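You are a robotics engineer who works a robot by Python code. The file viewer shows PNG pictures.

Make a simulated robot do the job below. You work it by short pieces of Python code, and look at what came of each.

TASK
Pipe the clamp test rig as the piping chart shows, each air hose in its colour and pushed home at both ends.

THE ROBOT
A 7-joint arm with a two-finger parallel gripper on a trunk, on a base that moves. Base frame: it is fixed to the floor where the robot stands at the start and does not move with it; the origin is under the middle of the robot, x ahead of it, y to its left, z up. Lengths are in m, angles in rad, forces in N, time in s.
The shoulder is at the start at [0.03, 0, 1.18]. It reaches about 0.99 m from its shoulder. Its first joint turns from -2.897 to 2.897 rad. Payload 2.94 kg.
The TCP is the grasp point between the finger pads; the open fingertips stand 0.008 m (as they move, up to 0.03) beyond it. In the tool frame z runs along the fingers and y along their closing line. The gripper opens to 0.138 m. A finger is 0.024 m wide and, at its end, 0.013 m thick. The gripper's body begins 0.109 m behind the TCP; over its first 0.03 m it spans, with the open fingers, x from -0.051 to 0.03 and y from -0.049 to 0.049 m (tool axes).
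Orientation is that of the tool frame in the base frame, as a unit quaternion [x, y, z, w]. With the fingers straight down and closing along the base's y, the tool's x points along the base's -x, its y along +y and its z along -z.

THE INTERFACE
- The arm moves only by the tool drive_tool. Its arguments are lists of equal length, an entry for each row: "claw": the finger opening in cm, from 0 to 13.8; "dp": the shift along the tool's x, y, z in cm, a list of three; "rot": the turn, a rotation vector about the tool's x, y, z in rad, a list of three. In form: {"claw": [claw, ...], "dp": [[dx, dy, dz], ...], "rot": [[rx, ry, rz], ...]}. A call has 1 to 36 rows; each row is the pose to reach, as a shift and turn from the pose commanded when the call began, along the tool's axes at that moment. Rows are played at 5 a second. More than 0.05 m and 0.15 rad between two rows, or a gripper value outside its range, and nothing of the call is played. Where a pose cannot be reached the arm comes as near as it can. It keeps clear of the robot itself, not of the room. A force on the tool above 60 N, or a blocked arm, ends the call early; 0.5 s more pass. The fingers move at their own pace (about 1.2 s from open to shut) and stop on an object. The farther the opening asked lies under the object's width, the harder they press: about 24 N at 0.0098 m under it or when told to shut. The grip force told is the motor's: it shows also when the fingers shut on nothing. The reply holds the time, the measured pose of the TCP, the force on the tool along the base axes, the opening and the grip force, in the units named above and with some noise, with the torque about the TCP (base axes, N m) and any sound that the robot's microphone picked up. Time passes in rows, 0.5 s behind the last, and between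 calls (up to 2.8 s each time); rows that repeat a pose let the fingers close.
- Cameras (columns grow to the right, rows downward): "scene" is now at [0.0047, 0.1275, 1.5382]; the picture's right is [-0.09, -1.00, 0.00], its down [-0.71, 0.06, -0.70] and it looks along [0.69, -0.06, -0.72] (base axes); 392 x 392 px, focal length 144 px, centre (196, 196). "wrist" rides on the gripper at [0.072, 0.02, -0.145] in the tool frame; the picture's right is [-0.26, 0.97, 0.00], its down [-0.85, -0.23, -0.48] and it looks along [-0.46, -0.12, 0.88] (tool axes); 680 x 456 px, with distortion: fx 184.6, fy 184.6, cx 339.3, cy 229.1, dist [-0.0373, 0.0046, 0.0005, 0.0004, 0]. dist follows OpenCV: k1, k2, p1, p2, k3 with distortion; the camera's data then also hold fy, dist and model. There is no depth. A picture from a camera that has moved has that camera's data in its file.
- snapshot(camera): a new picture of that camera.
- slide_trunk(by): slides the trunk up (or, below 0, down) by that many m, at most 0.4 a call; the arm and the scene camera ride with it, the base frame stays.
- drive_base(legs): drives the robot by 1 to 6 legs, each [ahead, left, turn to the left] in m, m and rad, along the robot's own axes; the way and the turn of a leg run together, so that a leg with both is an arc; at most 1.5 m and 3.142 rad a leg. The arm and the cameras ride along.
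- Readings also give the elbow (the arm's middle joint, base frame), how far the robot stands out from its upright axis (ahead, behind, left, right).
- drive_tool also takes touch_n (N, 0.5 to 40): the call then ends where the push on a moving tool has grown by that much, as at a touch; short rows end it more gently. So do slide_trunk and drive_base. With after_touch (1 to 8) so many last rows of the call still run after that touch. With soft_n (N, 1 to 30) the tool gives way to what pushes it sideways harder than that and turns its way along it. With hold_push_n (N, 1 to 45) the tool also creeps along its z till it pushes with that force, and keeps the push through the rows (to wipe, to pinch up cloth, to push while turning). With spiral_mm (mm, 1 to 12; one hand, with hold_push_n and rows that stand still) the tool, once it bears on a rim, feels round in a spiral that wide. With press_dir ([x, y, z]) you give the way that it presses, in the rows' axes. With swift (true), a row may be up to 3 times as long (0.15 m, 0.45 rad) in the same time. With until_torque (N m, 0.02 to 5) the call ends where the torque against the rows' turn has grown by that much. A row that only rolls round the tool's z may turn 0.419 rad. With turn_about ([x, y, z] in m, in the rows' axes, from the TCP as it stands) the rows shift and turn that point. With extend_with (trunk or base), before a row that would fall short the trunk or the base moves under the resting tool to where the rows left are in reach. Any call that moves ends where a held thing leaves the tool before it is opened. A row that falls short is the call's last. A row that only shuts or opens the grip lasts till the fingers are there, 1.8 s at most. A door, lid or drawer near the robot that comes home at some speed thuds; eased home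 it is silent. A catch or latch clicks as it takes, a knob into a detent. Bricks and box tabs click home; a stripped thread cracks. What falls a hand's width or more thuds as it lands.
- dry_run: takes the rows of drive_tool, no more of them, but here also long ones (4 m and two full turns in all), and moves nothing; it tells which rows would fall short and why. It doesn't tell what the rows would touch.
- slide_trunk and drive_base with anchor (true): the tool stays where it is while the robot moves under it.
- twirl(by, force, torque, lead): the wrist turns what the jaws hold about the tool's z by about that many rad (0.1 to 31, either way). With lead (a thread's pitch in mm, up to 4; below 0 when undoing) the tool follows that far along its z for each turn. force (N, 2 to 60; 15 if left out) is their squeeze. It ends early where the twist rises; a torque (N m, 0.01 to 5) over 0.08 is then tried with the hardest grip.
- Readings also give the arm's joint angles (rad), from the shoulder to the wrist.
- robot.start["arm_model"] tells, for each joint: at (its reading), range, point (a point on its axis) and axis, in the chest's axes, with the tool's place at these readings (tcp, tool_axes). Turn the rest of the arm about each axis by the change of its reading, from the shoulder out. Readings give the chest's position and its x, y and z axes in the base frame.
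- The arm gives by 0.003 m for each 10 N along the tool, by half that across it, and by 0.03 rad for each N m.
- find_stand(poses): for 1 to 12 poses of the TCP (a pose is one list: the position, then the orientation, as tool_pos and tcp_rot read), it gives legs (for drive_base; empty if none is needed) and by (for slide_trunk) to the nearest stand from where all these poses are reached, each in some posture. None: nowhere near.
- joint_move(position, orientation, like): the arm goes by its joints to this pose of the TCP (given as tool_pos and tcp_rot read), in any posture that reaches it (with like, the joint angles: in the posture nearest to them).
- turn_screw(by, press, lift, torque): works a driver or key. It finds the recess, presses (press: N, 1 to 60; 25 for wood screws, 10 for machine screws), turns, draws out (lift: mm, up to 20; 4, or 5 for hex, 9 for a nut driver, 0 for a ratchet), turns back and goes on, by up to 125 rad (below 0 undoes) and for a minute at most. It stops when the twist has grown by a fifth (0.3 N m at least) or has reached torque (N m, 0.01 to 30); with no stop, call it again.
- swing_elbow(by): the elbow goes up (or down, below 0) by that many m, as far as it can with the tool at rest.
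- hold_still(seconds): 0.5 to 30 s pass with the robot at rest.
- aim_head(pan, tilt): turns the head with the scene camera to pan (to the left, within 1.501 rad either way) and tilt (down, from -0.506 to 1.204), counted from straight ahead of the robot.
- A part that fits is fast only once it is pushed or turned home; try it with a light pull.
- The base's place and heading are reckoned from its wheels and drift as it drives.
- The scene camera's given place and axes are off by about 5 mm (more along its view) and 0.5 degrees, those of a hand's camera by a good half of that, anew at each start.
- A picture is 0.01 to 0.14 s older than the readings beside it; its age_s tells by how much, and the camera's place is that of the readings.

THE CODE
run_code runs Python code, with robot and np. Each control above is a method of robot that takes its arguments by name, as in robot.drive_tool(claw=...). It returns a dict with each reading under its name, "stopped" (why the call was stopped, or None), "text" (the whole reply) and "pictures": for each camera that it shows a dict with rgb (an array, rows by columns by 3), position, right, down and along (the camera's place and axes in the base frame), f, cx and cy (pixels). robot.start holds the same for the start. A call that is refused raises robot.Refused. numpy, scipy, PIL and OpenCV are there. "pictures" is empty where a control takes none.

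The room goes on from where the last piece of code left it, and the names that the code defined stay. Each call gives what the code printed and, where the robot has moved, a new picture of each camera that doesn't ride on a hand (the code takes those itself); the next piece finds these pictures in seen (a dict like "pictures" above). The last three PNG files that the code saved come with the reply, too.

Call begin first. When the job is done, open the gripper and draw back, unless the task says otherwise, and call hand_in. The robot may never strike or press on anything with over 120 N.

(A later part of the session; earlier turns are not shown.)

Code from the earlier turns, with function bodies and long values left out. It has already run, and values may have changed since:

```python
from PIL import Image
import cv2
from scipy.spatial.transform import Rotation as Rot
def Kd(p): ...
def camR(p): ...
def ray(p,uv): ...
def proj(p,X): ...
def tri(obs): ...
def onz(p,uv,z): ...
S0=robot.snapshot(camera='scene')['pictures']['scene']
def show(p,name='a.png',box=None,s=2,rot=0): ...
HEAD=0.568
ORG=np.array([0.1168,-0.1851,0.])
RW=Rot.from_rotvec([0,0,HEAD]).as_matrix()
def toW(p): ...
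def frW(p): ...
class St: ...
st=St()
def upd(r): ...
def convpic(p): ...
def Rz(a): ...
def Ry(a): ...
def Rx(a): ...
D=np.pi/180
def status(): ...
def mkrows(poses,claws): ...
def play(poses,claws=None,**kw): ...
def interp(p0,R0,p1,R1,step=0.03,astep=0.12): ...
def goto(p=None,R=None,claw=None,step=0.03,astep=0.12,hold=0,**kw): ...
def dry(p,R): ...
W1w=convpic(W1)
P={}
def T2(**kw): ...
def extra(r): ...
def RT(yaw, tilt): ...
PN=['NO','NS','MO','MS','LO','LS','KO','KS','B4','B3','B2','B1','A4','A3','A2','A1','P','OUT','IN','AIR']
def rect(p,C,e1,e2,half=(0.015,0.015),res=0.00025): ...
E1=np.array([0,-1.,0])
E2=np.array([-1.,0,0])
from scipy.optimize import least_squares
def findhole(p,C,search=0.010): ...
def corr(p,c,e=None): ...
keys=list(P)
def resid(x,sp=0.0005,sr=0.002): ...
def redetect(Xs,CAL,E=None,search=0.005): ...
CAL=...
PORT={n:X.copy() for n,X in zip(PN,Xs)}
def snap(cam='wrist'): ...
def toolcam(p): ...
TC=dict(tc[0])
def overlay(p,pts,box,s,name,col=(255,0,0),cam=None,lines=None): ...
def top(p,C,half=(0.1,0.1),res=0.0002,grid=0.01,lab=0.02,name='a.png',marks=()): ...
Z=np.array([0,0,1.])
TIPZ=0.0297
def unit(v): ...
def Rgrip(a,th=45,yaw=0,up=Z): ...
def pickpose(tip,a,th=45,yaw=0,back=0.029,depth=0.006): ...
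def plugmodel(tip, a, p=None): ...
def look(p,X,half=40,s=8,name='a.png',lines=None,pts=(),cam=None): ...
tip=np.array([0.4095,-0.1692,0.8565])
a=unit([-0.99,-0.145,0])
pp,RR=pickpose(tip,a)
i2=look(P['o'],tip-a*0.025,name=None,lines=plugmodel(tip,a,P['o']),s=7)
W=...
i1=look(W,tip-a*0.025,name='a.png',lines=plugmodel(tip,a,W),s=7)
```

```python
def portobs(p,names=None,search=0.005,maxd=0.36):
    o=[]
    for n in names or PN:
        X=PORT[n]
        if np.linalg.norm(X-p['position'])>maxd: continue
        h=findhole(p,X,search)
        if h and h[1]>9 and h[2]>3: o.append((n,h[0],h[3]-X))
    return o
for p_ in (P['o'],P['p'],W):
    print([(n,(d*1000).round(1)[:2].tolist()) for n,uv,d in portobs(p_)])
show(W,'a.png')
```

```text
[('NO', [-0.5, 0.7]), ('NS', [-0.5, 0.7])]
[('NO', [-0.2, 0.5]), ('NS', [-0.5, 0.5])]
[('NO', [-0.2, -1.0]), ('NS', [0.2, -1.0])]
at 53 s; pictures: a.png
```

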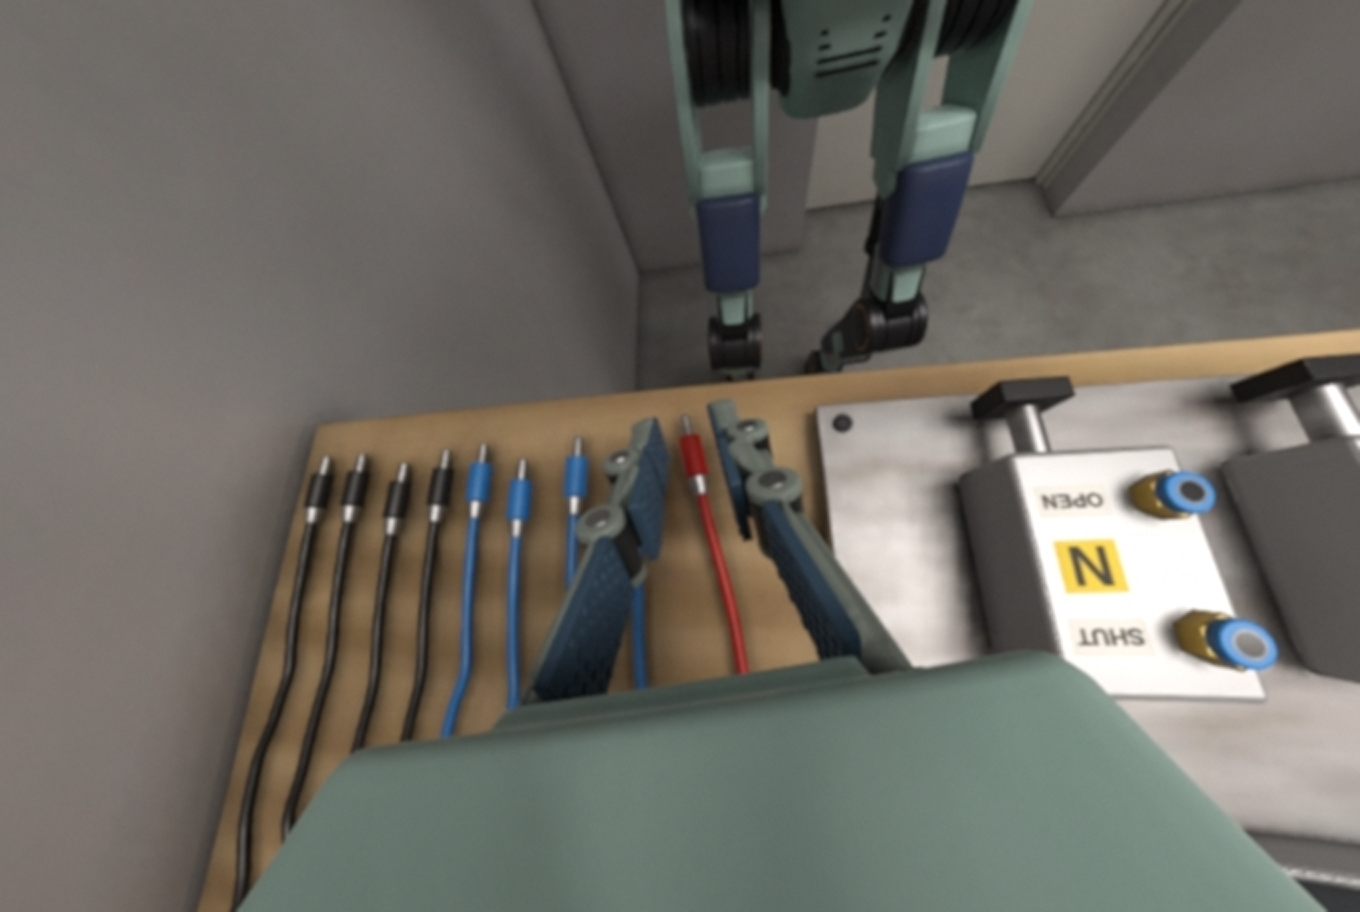

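```python
tip=np.array([0.4087,-0.1702,0.8565])
pp,RR=pickpose(tip,a)
goto(pp+Z*0.006,RR,claw=2.1,hold=2); status()
r=goto(pp-Z*0.004,step=0.001,touch_n=2.5); status(); print(pp); print(r['text'])
W=snap(); look(W,tip-a*0.025,name='a.png',lines=plugmodel(tip,a,W),s=8,half=50);
```

```text
t 53.2 p [ 0.4506 -0.1623  0.8859] zdir [-0.6987 -0.1036 -0.7079] ydir [-0.1458  0.9893 -0.0008] F [-1.1 -0.7  0.4] w 0.0211 g 0.0 q [-0.04  1.23 -0.5   1.15  0.14  1.56 -0.52] stop None
  >> ["stopped in row 10: the force on the tool changed by as much as was asked; the commanded pose now lies on the row's line, as far along as the tool got"]
t 55.8 p [ 0.4499 -0.1623  0.879 ] zdir [-0.6989 -0.1046 -0.7076] ydir [-0.1482  0.989   0.0002] F [ 0.4 -0.5  0.1] w 0.0211 g 0.1 q [-0.04  1.24 -0.49  1.14  0.14  1.56 -0.52] stop stopped in row 10: the force on the tool changed by as much as was asked; the commanded pose now lies on the row's line, as far along as the tool got
[ 0.4498 -0.1642  0.88  ]
t: 55.8
tool_pos: [0.5834, -0.0799, 0.879]
tcp_rot: [-0.324, 0.865, -0.134, -0.358]
contact_force: [0.6, -0.2, 0.1]
torque: [0.0, -0.02, -0.02]
width: 0.0211
grasp_force: 0.1
joint angles: [-0.04, 1.243, -0.492, 1.141, 0.143, 1.555, -0.52]
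elbow: [0.4397, 0.0199, 1.2678]
joints allow a turn about the tool's z of: [4.014, -2.967]
trunk travel left (down, up): [-0.401, 0.053]
robot x, y, heading: [0.1157, -0.1859, 0.568]
stands out: [0.696, 0.283, 0.283, 0.283]
chest position: [0.1173, -0.1846, 1.1814]
chest axes: [[0.8424, 0.5388, 0.0], [-0.5388, 0.8424, 0.0], [0.0, 0.0, 1.0]]
head pan, tilt: [-0.087, 0.799]
stopped in row 10: the force on the tool changed by as much as was asked; the commanded pose now lies on the row's line, as far along as the tool got
at 56 s; pictures: scene, a.png
```

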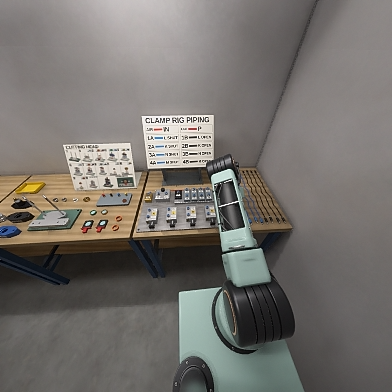

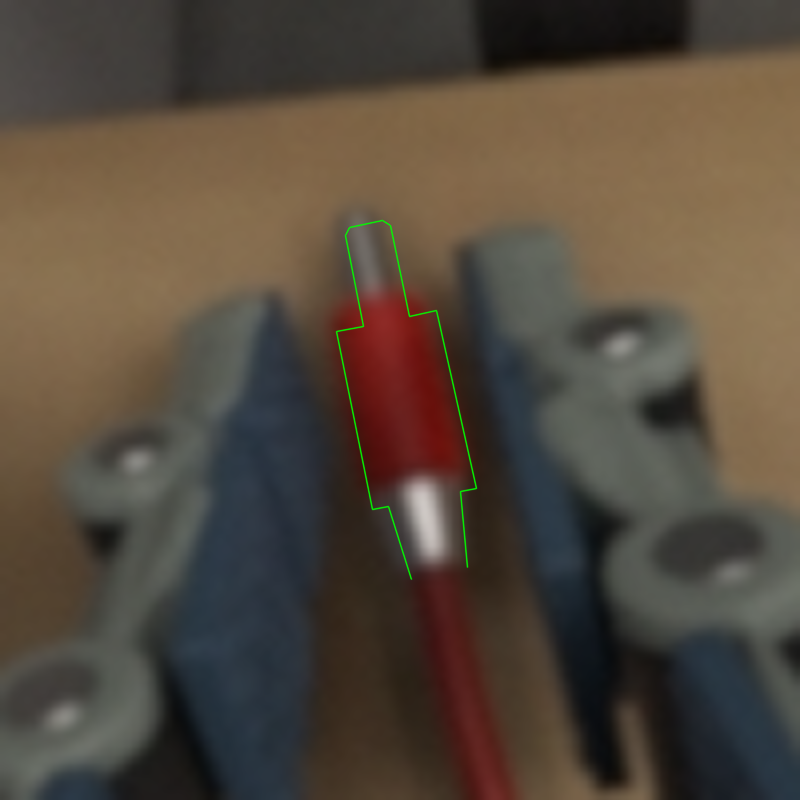

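```python
goto(st.cp+np.array([-0.0005,-0.0015,0.0007]),hold=1)
r=goto(claw=0,hold=4); status(); W=snap(); i1=look(W,[0,0,0.03],name=None,cam=TC,s=6,half=50); Wg=W
goto(st.cp+Z*0.05,step=0.012,hold=2); status(); W=snap(); i2=look(W,[0,0,0.03],name=None,cam=TC,s=6,half=50)
Image.fromarray(np.hstack([i1,i2])).save('a.png'); show(W,'b.png')
```

```text
t 57.7 p [ 0.4485 -0.1651  0.879 ] zdir [-0.6989 -0.1046 -0.7076] ydir [-0.1482  0.989   0.0002] F [-0.2  0.4  0.8] w 0.0126 g 23.8 q [-0.04  1.24 -0.49  1.15  0.14  1.55 -0.52] stop None
t 59.2 p [ 0.4495 -0.1637  0.9297] zdir [-0.6989 -0.1046 -0.7076] ydir [-0.1482  0.989   0.0002] F [ 0.2  0.2 -0.1] w 0.0126 g 23.8 q [-0.05  1.14 -0.51  1.18  0.11  1.61 -0.54] stop None
at 59 s; pictures: scene, a.png, b.png
```

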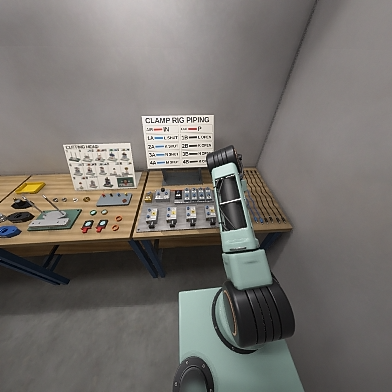

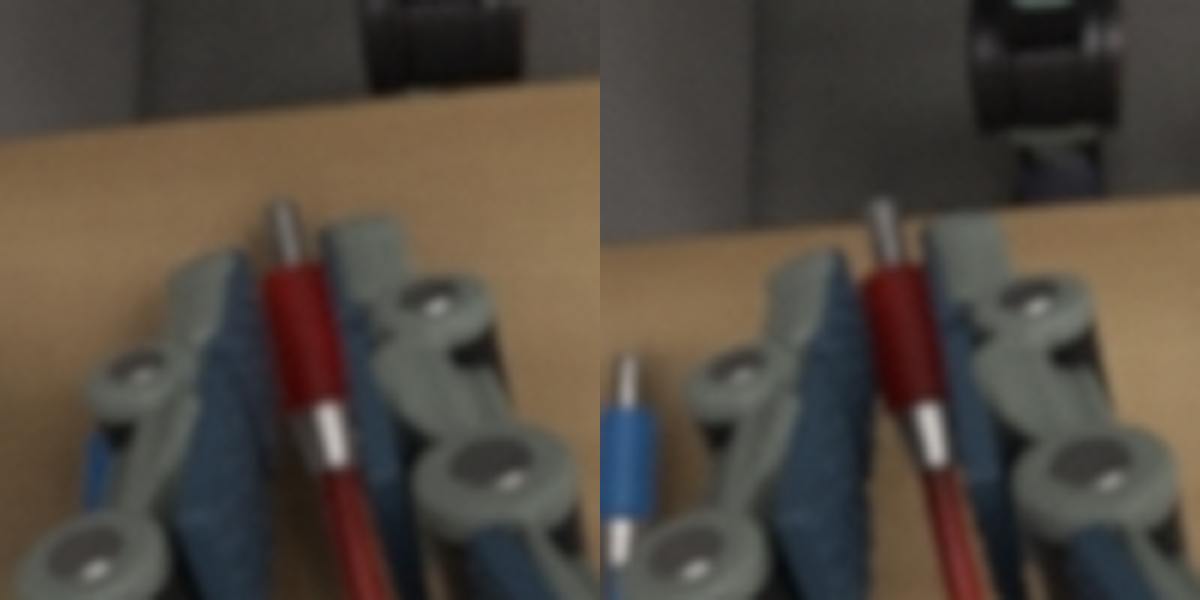

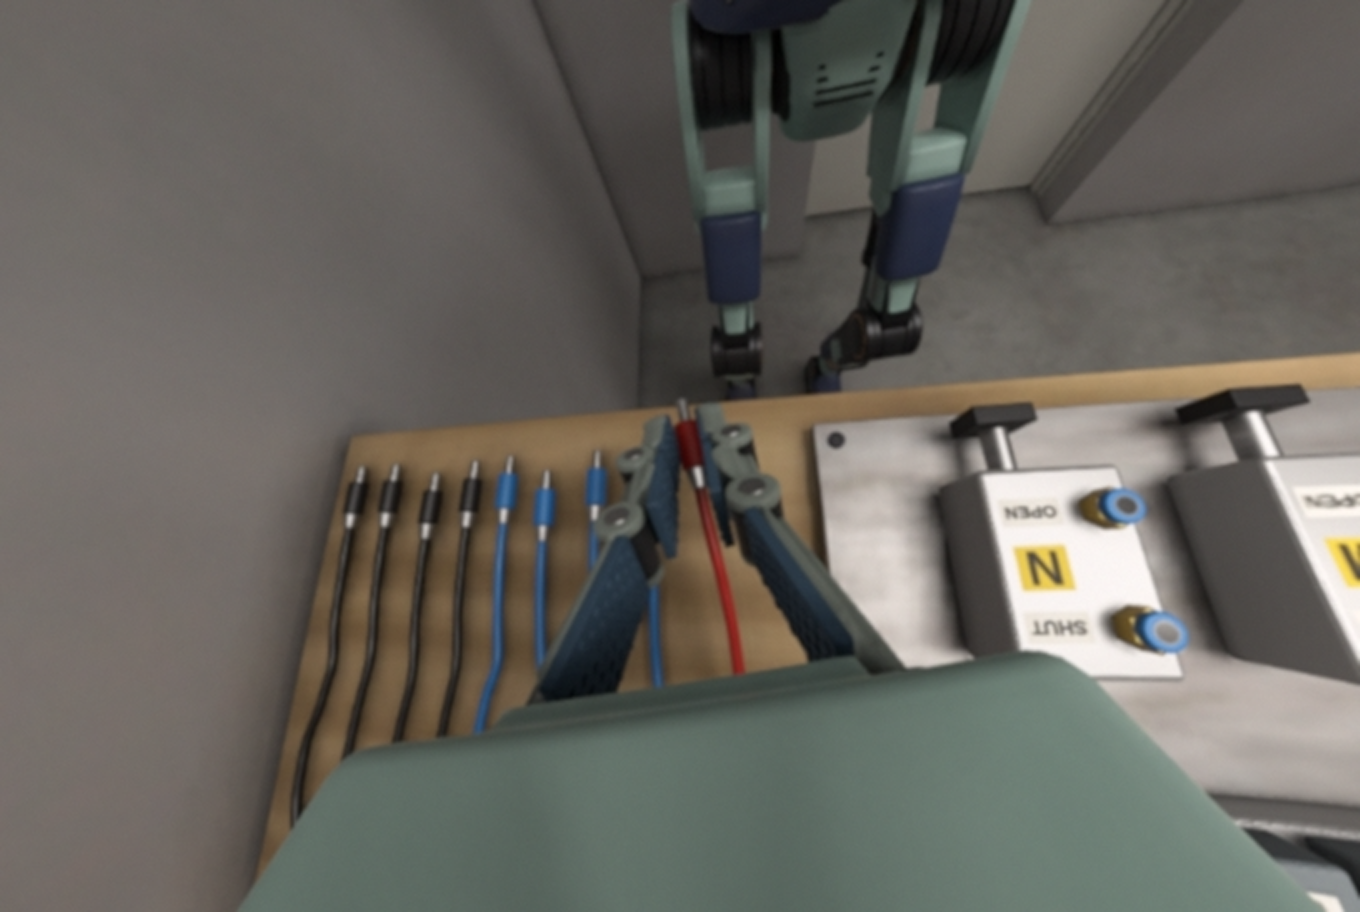

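```python
def pic2(n1='a.png',n2='b.png',box=(120,100,300,250),s=6):
    global W,S
    W=snap(); S=snap('scene'); show(W,n1); show(S,n2,box=box,s=s)
print(dry([0.55,-0.14,1.02],RT(0,45)))
goto([0.50,-0.15,0.98],RT(5,0),hold=1); status()
goto([0.55,-0.14,1.02],RT(30,45),hold=4); status(); pic2()
```

```text
every row is in reach
t 61.1 p [ 0.5014 -0.1514  0.9796] zdir [-0.0039  0.001  -1.    ] ydir [-0.0792  0.9969  0.0013] F [ 0.1  0.  -0.7] w 0.0126 g 23.6 q [-0.05  0.6  -0.48  1.78  0.35  0.85 -0.67] stop None
t 63.6 p [ 0.5499 -0.141   1.0206] zdir [ 0.6132  0.3493 -0.7085] ydir [-0.4958  0.8684 -0.001 ] F [-0.1  0.4 -0.9] w 0.0126 g 24.2 q [ 0.73  0.49  0.17  2.05  1.3   0.64 -2.22] stop None
at 64 s; pictures: scene, a.png, b.png
```

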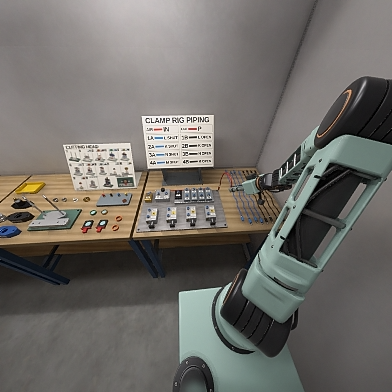

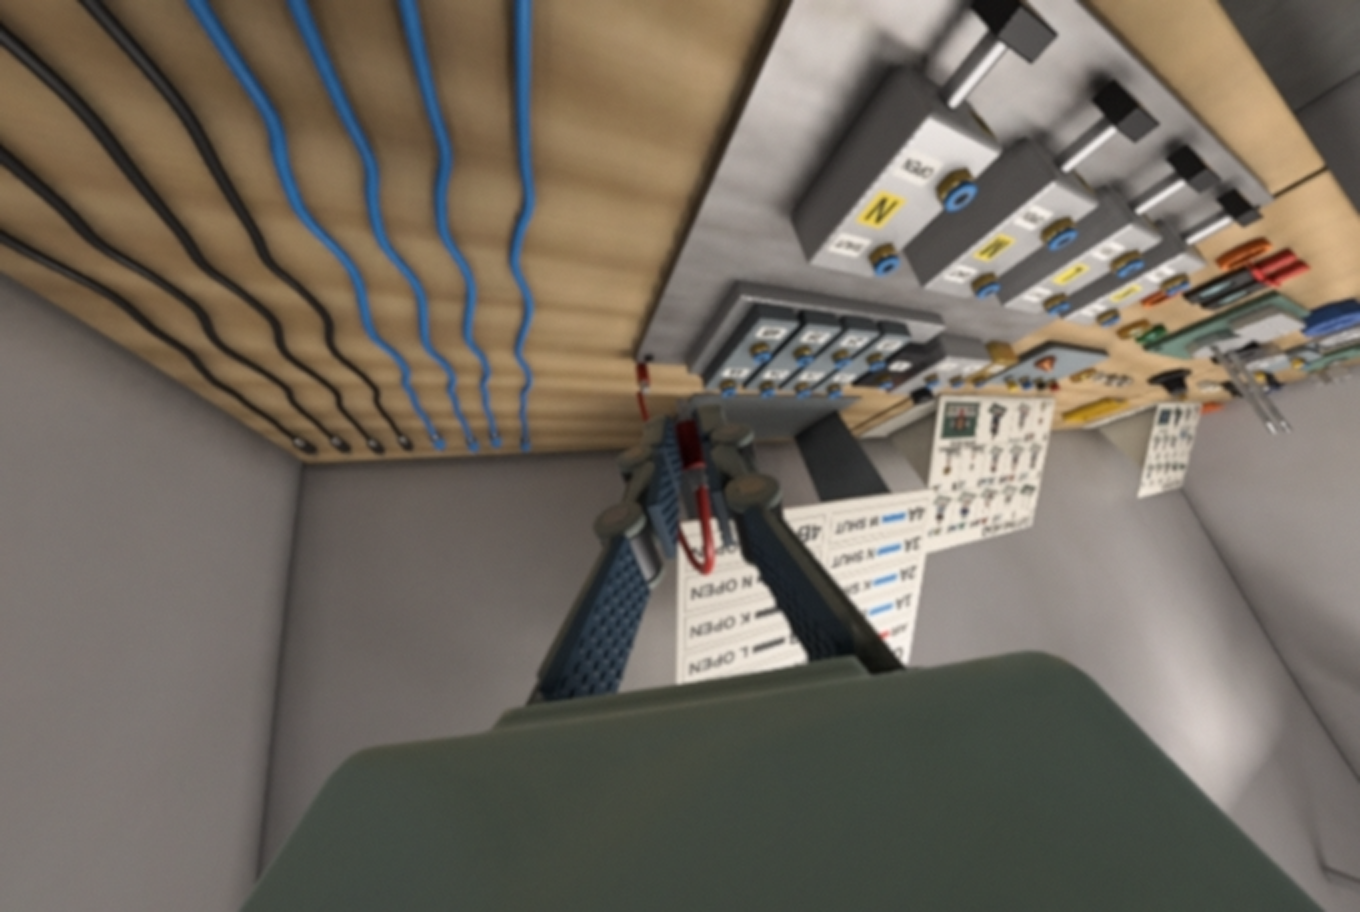

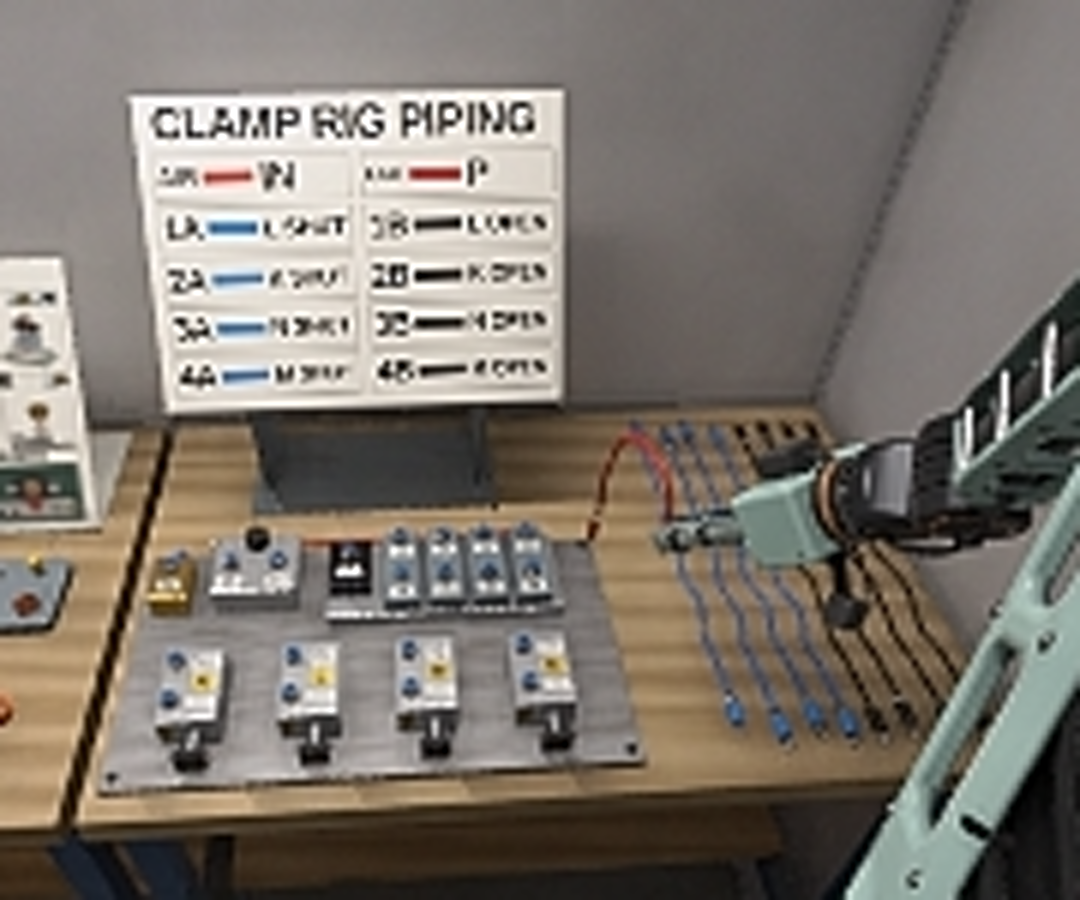

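```python
print('elbow',toW(st.r['elbow']))
for uv in [(610,294),(618,380)]: print(onz(P['p'],(uv[0]/2,uv[1]/2),0))
for uv in [(478,0),(540,200)]: print(onz(P['o'],(uv[0]/2,uv[1]/2),0))
for uv in [(480,0),(570,265)]: print(onz(W1w,(uv[0]/2,uv[1]/2),0))
def SW(a,b,box=(120,100),s=6): return tri([(S,(box[0]+(a[0]+.5)/s-.5,box[1]+(a[1]+.5)/s-.5)),(W,(b[0]/2-.25,b[1]/2-.25))])
print('free sleeve',SW((593,532),(642,373)))
print('chart TR',SW((565,90),(680,700)))
for uv in [(565,90),(130,96)]:
    print(tri([(S,(120+(uv[0]+.5)/6-.5,100+(uv[1]+.5)/6-.5)),(convpic(S0),{565:(484/3,346/3),130:(235/3,394/3)}[uv[0]])]))
AM=robot.start['arm_model']
def fk(q):
    pts=[np.array(p) for p in AM['point']]+[np.array(AM['tcp'])]; ax=[unit(a) for a in AM['axis']]; Rt=np.array(AM['tool_axes']).T
    for i in range(7):
        Rj=Rot.from_rotvec(ax[i]*(q[i]-AM['at'][i])).as_matrix()
        for j in range(i+1,8): pts[j]=pts[i]+Rj@(pts[j]-pts[i])
        for j in range(i+1,7): ax[j]=Rj@ax[j]
        Rt=Rj@Rt
    return np.array(pts),Rt,np.array(ax)
pts,Rt,_=fk(st.q); print(pts+toW(st.r['chest position']),Rt,st.R)
```

```text
elbow [ 0.1832 -0.1309  1.4808]
[-0.5216 -0.425   0.    ]
[-0.1584 -0.4442  0.    ]
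[-0.1495 -0.4472  0.    ]
[ 0.2072 -0.4675  0.    ]
[-0.389  -0.4424  0.    ]
[ 0.2594 -0.4543  0.    ]
free sleeve (array([ 0.7296, -0.0933,  0.8585]), array([0.003, 0.003]))
chart TR (array([ 0.9732, -0.0542,  1.24  ]), array([0.0166, 0.0166]))
(array([ 0.8512, -0.0425,  1.2877]), array([0.0006, 0.0006]))
(array([0.8485, 0.3391, 1.2955]), array([0.0025, 0.0025]))
[[ 0.0307  0.0002  1.0414]
 [ 0.0307  0.0002  1.1814]
 [ 0.0688 -0.0341  1.2765]
 [ 0.1835 -0.1297  1.4823]
 [ 0.2629 -0.1753  1.4095]
 [ 0.3835 -0.2364  1.2135]
 [ 0.4266 -0.2118  1.1641]
 [ 0.5508 -0.1409  1.0214]] [[-0.6125 -0.497   0.6147]
 [-0.3519  0.8678  0.3509]
 [-0.7078 -0.0014 -0.7064]] [[-0.6149 -0.4958  0.6132]
 [-0.3519  0.8684  0.3493]
 [-0.7057 -0.001  -0.7085]]
at 64 s; pictures: none, as the robot has not moved
```

```python
goto([0.54,-0.12,1.19],RT(10,20),hold=1); status()
goto([0.56,0.10,1.19],RT(-50,20),hold=1); status()
goto([0.59,0.27,1.19],RT(-90,20),hold=6); status(); pic2()
```

```text
t 68.4 p [ 0.5402 -0.1221  1.19  ] zdir [ 0.3353  0.0596 -0.9402] ydir [-0.173   0.9849  0.0007] F [ 0.3 -0.2 -0.2] w 0.0126 g 23.8 q [ 0.21  0.18 -0.12  1.72  0.23  0.94 -0.61] stop None
t 70.7 p [0.5608 0.0977 1.1914] zdir [ 0.2173 -0.2601 -0.9408] ydir [0.7693 0.6389 0.0011] F [-0.2 -0.3 -0.4] w 0.0126 g 24.6 q [-0.41  0.35 -0.09  1.5  -0.31  1.19  1.31] stop None
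  >> ['out of reach, approached as far as the arm can: row 6 (row 6: joint 6 at its end (1 is at the shoulder); short by 0.004 m and 0.017 rad)']
  off by 0.0058 0.013 None
t 72.4 p [0.5894 0.2643 1.1912] zdir [ 0.0066 -0.3365 -0.9416] ydir [0.9999 0.0116 0.0029] F [ 0.5 -0.1  0.1] w 0.0126 g 23.9 q [-0.59  1.09 -0.2   0.21 -0.14  2.    1.99] stop None
at 72 s; pictures: scene, a.png, b.png
```

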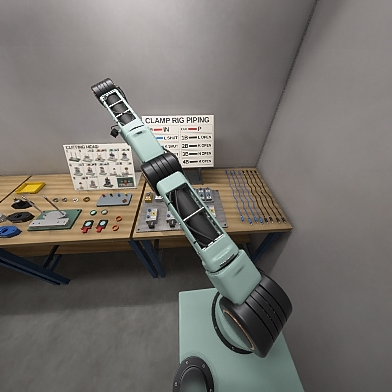

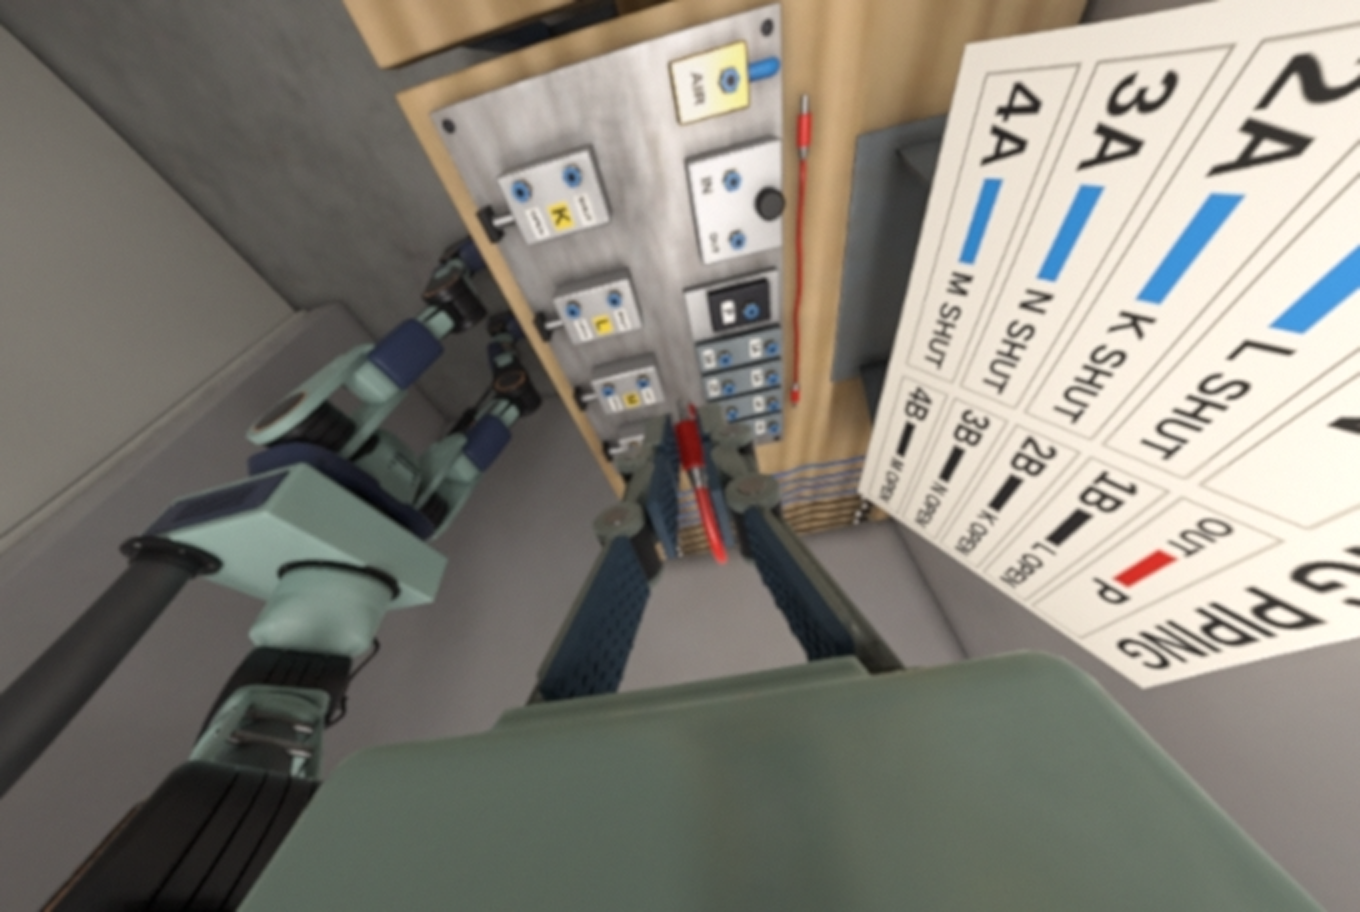

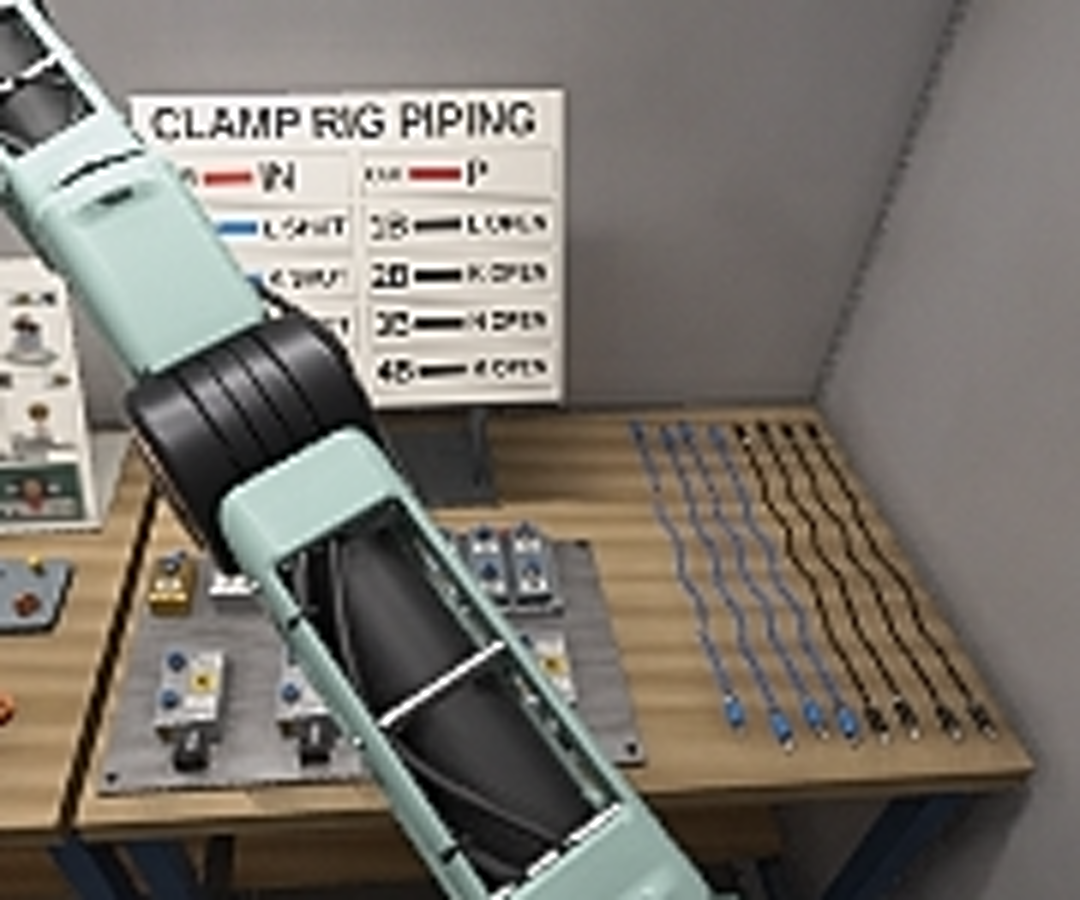

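```python
for z in (0.94,0.97,1.0): print(onz(W,(693/2,408/2),z))
goto([0.578,0.27,1.14],RT(-90,25),hold=5); status(); pic2()
look(W,[0,0,0.03],name='b.png',cam=TC,s=8,half=60);
```

```text
[0.5826 0.0796 0.94  ]
[0.5843 0.105  0.97  ]
[0.586  0.1303 1.    ]
t 76.9 p [0.5787 0.27   1.14  ] zdir [ 0.0039 -0.4252 -0.9051] ydir [1.     0.0012 0.0038] F [ 0.3 -0.7 -0.9] w 0.0126 g 24.2 q [-0.69  0.99 -0.27  0.58 -0.16  1.8   2.07] stop None
at 77 s; pictures: scene, a.png, b.png
```

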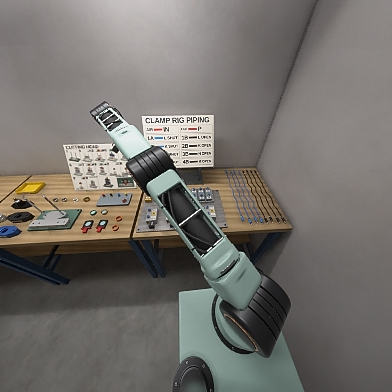

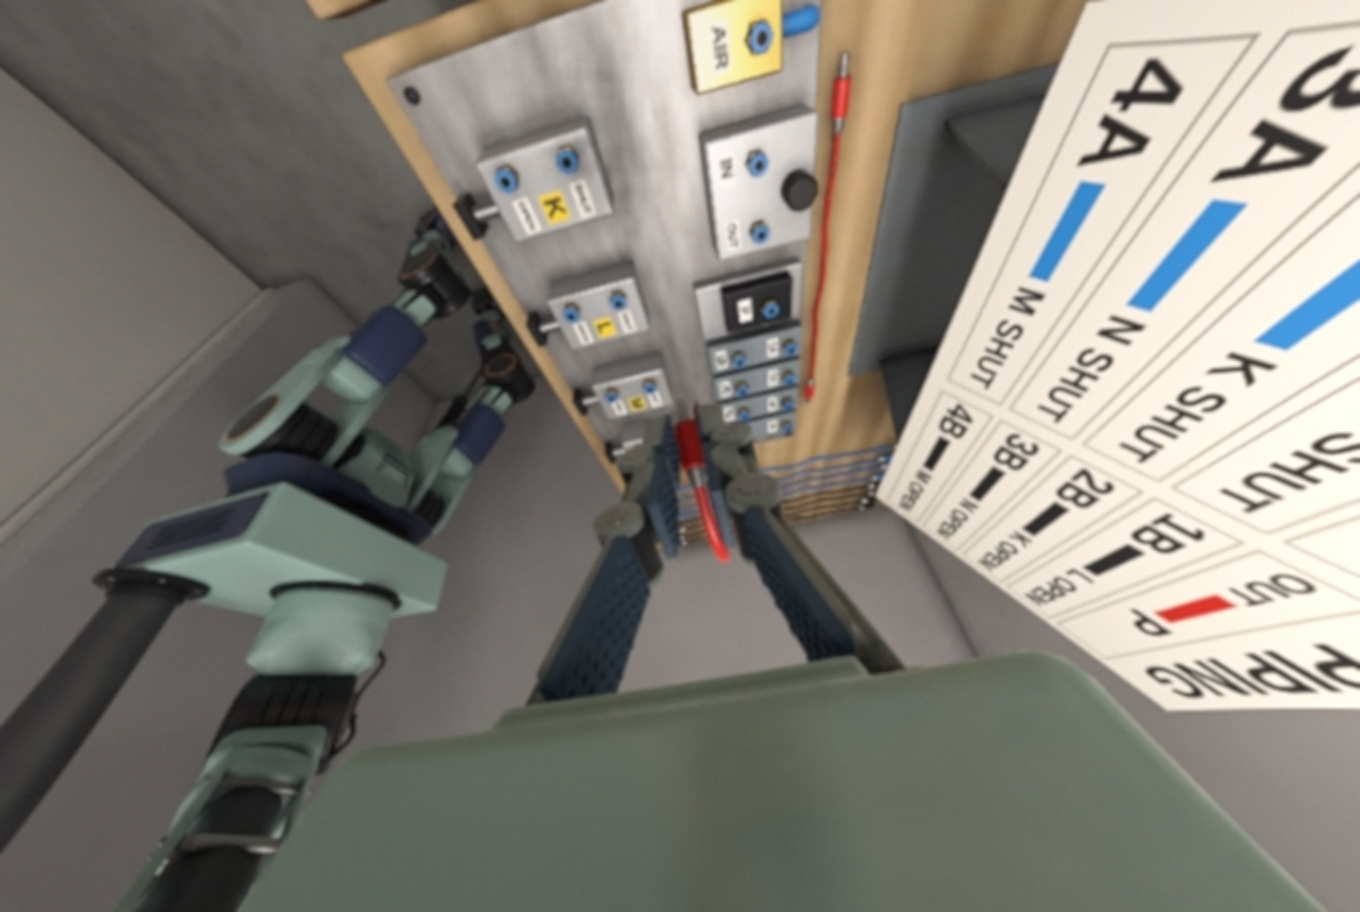

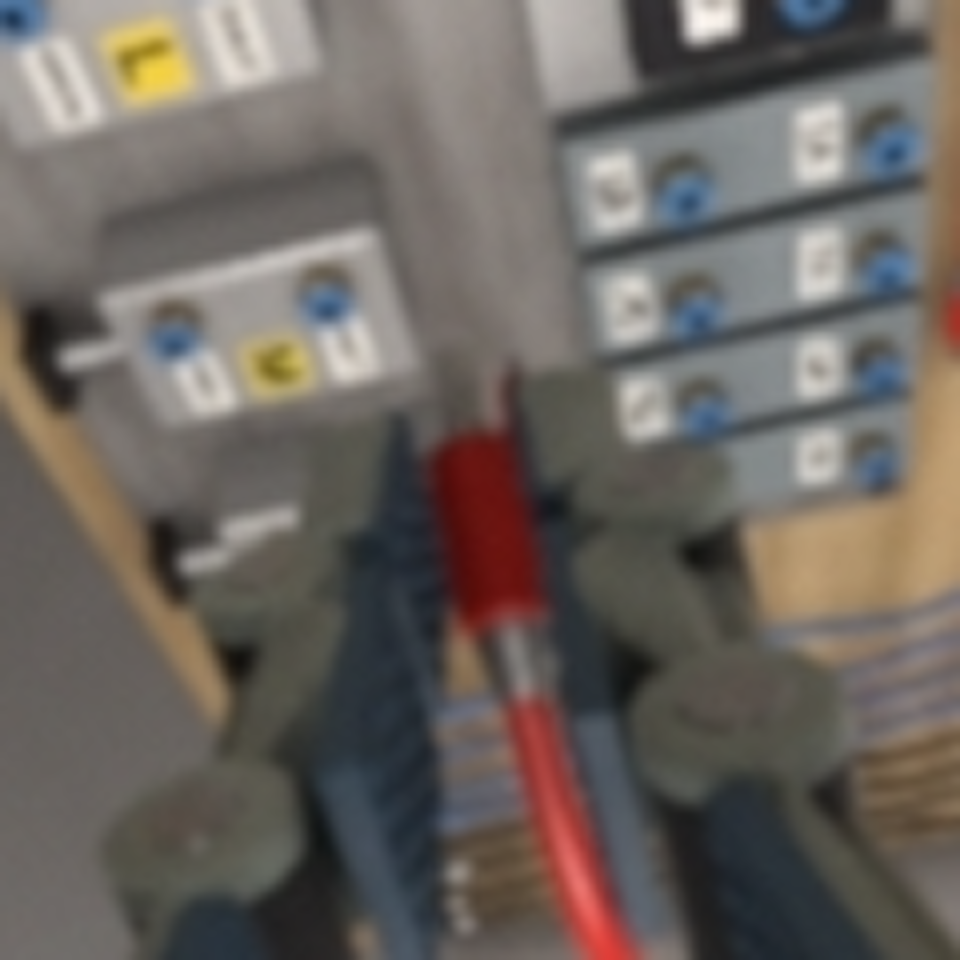

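```python
goto([0.585,0.335,1.10],RT(-90,30),hold=1); status()
goto([0.588,0.345,1.01],RT(-88,38),step=0.02,hold=4); status(); W=snap(); show(W,'a.png')
def inhand(back,th=45,depth=0.0062):
    t=th*D; a=np.array([np.sin(t),0,np.cos(t)]); u=np.array([np.cos(t),0,-np.sin(t)])
    return np.array([-0.012,0,TIPZ])+u*depth+a*back,a
def plugrings(tip,a,p):
    a=unit(a); tip=np.array(tip); v=unit(tip-a*0.025-p['position']); n=unit(np.cross(a,v)); u=np.cross(a,n)
    if u@v>0:u=-u
    L=plugmodel(tip,a,p); t=np.linspace(0,np.pi,13)[:,None]
    for s,r in[(0.014,0.0065),(0.038,0.0065)]: L.append(tip-a*s+r*(np.cos(t)*n+np.sin(t)*u))
    return L
tt,at=inhand(0.030)
i1=look(Wg,tt-at*0.022,name=None,cam=TC,s=9,half=36,lines=plugrings(tt,at,TC)); i2=look(W,tt-at*0.022,name=None,cam=TC,s=9,half=36,lines=plugrings(tt,at,TC))
Image.fromarray(np.hstack([i1,i2])).save('b.png')
```

```text
>> ['out of reach, approached as far as the arm can: row 2 (row 2: the arm is stretched; short by 0.026 m and 0.035 rad)']
  off by 0.0513 0.059 None
t 80.8 p [0.5799 0.2912 1.1261] zdir [ 0.0043 -0.4483 -0.8939] ydir [1.     0.0028 0.0034] F [ 0.6  0.1 -0.3] w 0.0126 g 23.9 q [-0.67  1.18 -0.21  0.25 -0.22  1.96  2.08] stop None
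  >> ['out of reach, approached as far as the arm can: row 1 (row 1: joint 6 at its end (1 is at the shoulder); short by 0.009 m and 0.017 rad)']
  off by 0.1188 0.182 None
t 81.5 p [0.5798 0.2933 1.1167] zdir [ 0.0054 -0.4649 -0.8854] ydir [1.     0.0045 0.0037] F [ 0.8  0.1 -0.7] w 0.0126 g 23.8 q [-0.67  1.22 -0.21  0.2  -0.22  1.99  2.08] stop None
at 82 s; pictures: scene, a.png, b.png
```

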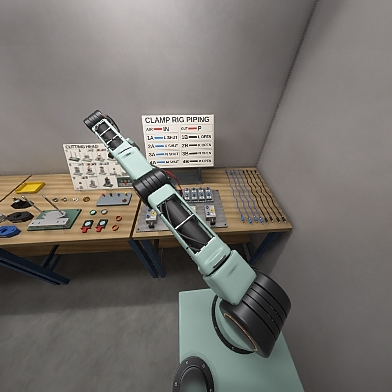

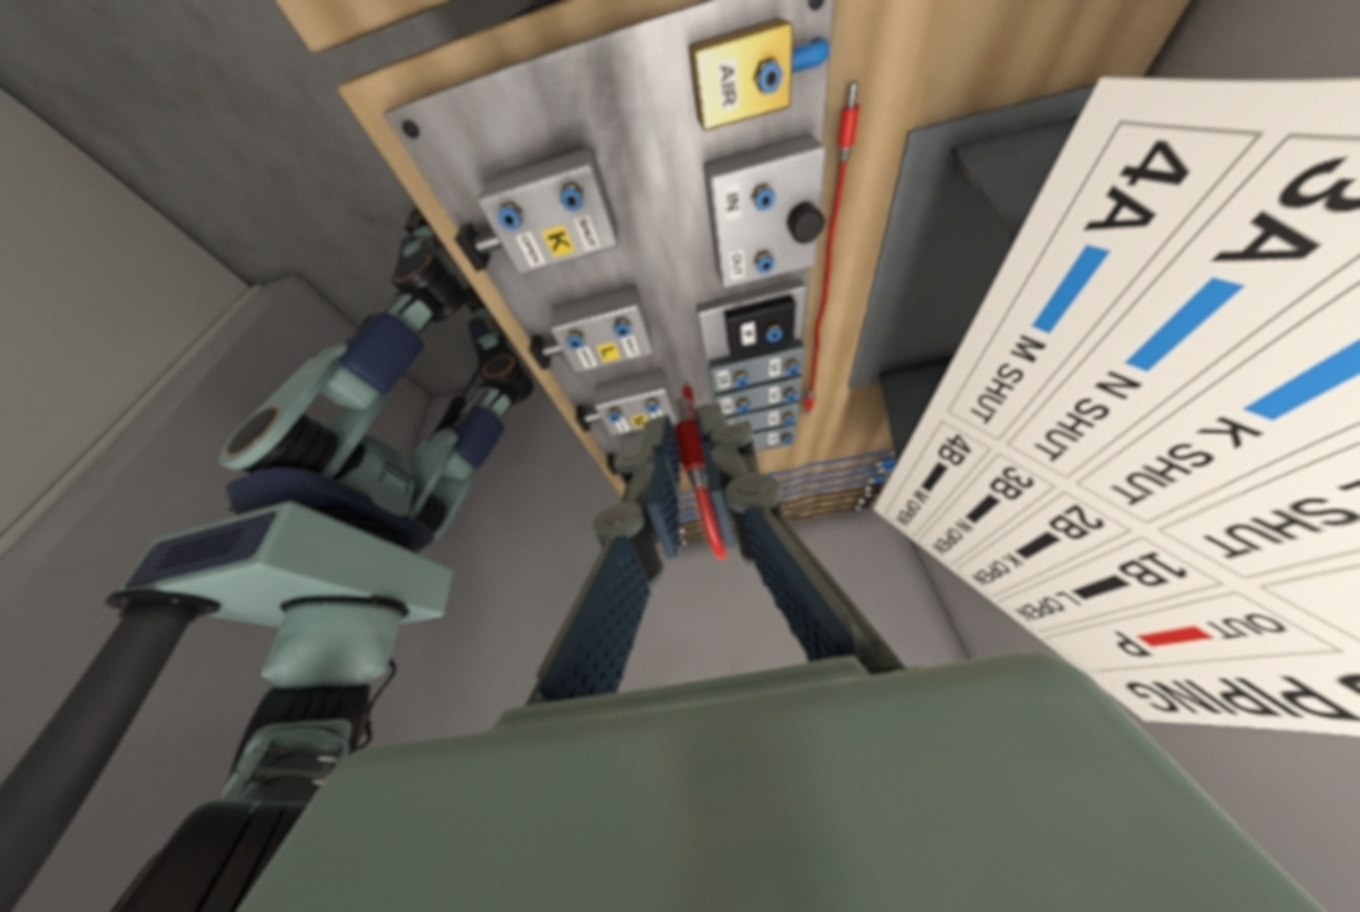

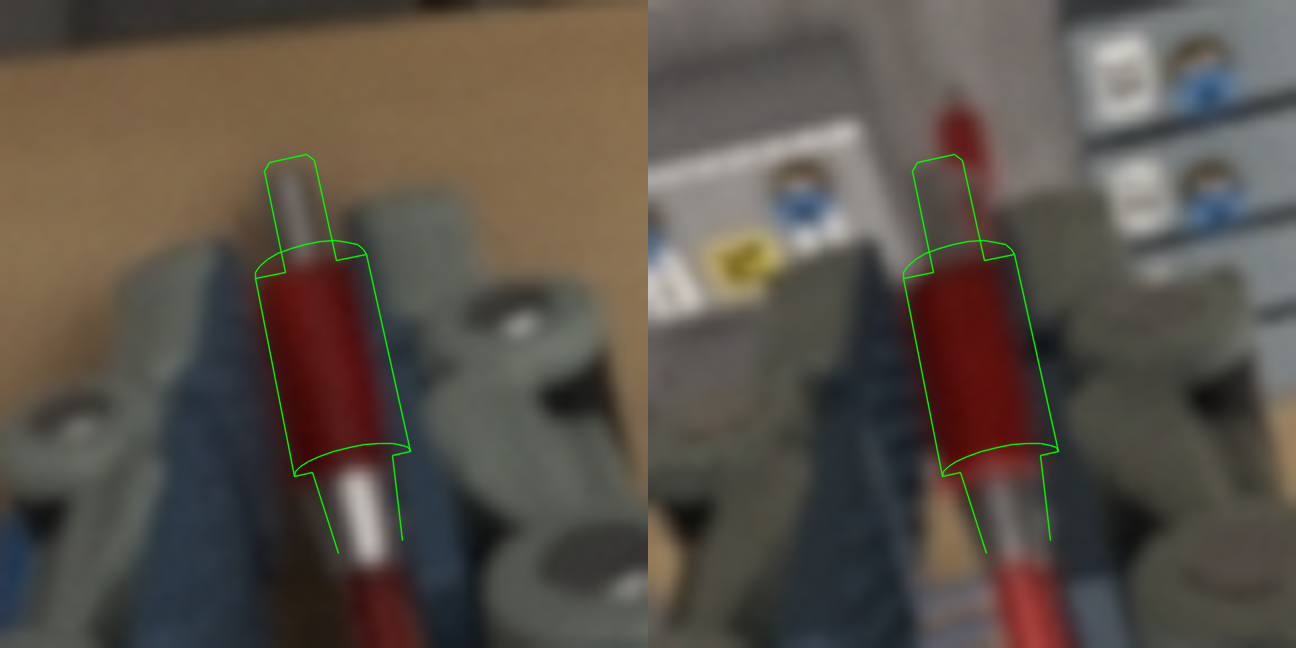

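```python
def fitcam(p,search=0.005,names=None,planar=False,verbose=False):
    q=p
    for it in range(2):
        o=portobs(q,names,search if it==0 else 0.003)
        if len(o)<2: return p,None,o
        X=np.array([PORT[a[0]] for a in o]); U=np.array([a[1] for a in o]); c0=p['position']
        def f(e):
            return np.concatenate([((proj(corr(p,np.zeros(6),e),X)-U)/0.2).ravel(),e[:3]/(np.array([0.02,0.02,0.001]) if planar else 0.001),e[3:]/(np.array([0.002,0.002,0.03]) if planar else 0.002)])
        s=least_squares(f,np.zeros(6),loss='soft_l1',x_scale=0.001); q=corr(p,np.zeros(6),s.x)
    if verbose: print('fitcam',len(o),(s.x*1000).round(1),'rms',np.sqrt(np.mean((s.fun[:2*len(o)]*0.2)**2)).round(2))
    return q,s.x,o
def reframe(c0,e):
    # true = Rz(e5)@(X-c0)+c0+e[:2]
    global HEAD,ORG,RW
    Rr=Rz(e[5]); t=c0+np.array([e[0],e[1],0])-Rr@c0
    RWn=RW@Rr.T; ORG=ORG-RWn@t; RW=RWn; HEAD-=e[5]
    st.cp=Rr@st.cp+t; st.cR=Rr@st.cR; upd(st.r)
def reloc(search=0.012,names=None):
    p=snap(); q,e,o=fitcam(p,search,names,planar=True,verbose=True)
    if e is not None and len(o)>=3: reframe(p['position'],e)
    else: print('reloc failed',o)
    return p
def base(dx,dy,anchor=True,dth=0):
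    r=upd(robot.drive_base(legs=[[dx,dy,dth]],anchor=anchor)); st.cp=st.p.copy(); st.cR=st.R.copy()
    print(extra(r),'chest',toW(r['chest position'])); status()
base(0.05,0.20)
W=reloc(); show(W,'a.png'); print(HEAD,ORG); status()
```

```text
[] chest [0.0505 0.1976 1.1816]
t 89.1 p [0.5805 0.2915 1.1173] zdir [-0.0003 -0.4633 -0.8862] ydir [ 1.      0.0015 -0.0012] F [ 0.1 -0.9 -0.5] w 0.0126 g 24.0 q [-0.68  0.56 -0.38  1.47 -0.26  1.31  1.99] stop None
fitcam 3 [  6.2  -1.5  11.8  -1.   -0.5 -52.7] rms 0.93
0.62072609151736 [ 0.1469 -0.201  -0.    ]
t 89.1 p [0.5798 0.291  1.1173] zdir [-0.0248 -0.4627 -0.8862] ydir [ 0.9987 -0.0512 -0.0012] F [ 0.1 -0.9 -0.5] w 0.0126 g 24.0 q [-0.68  0.56 -0.38  1.47 -0.26  1.31  1.99] stop None
at 89 s; pictures: scene, a.png
```

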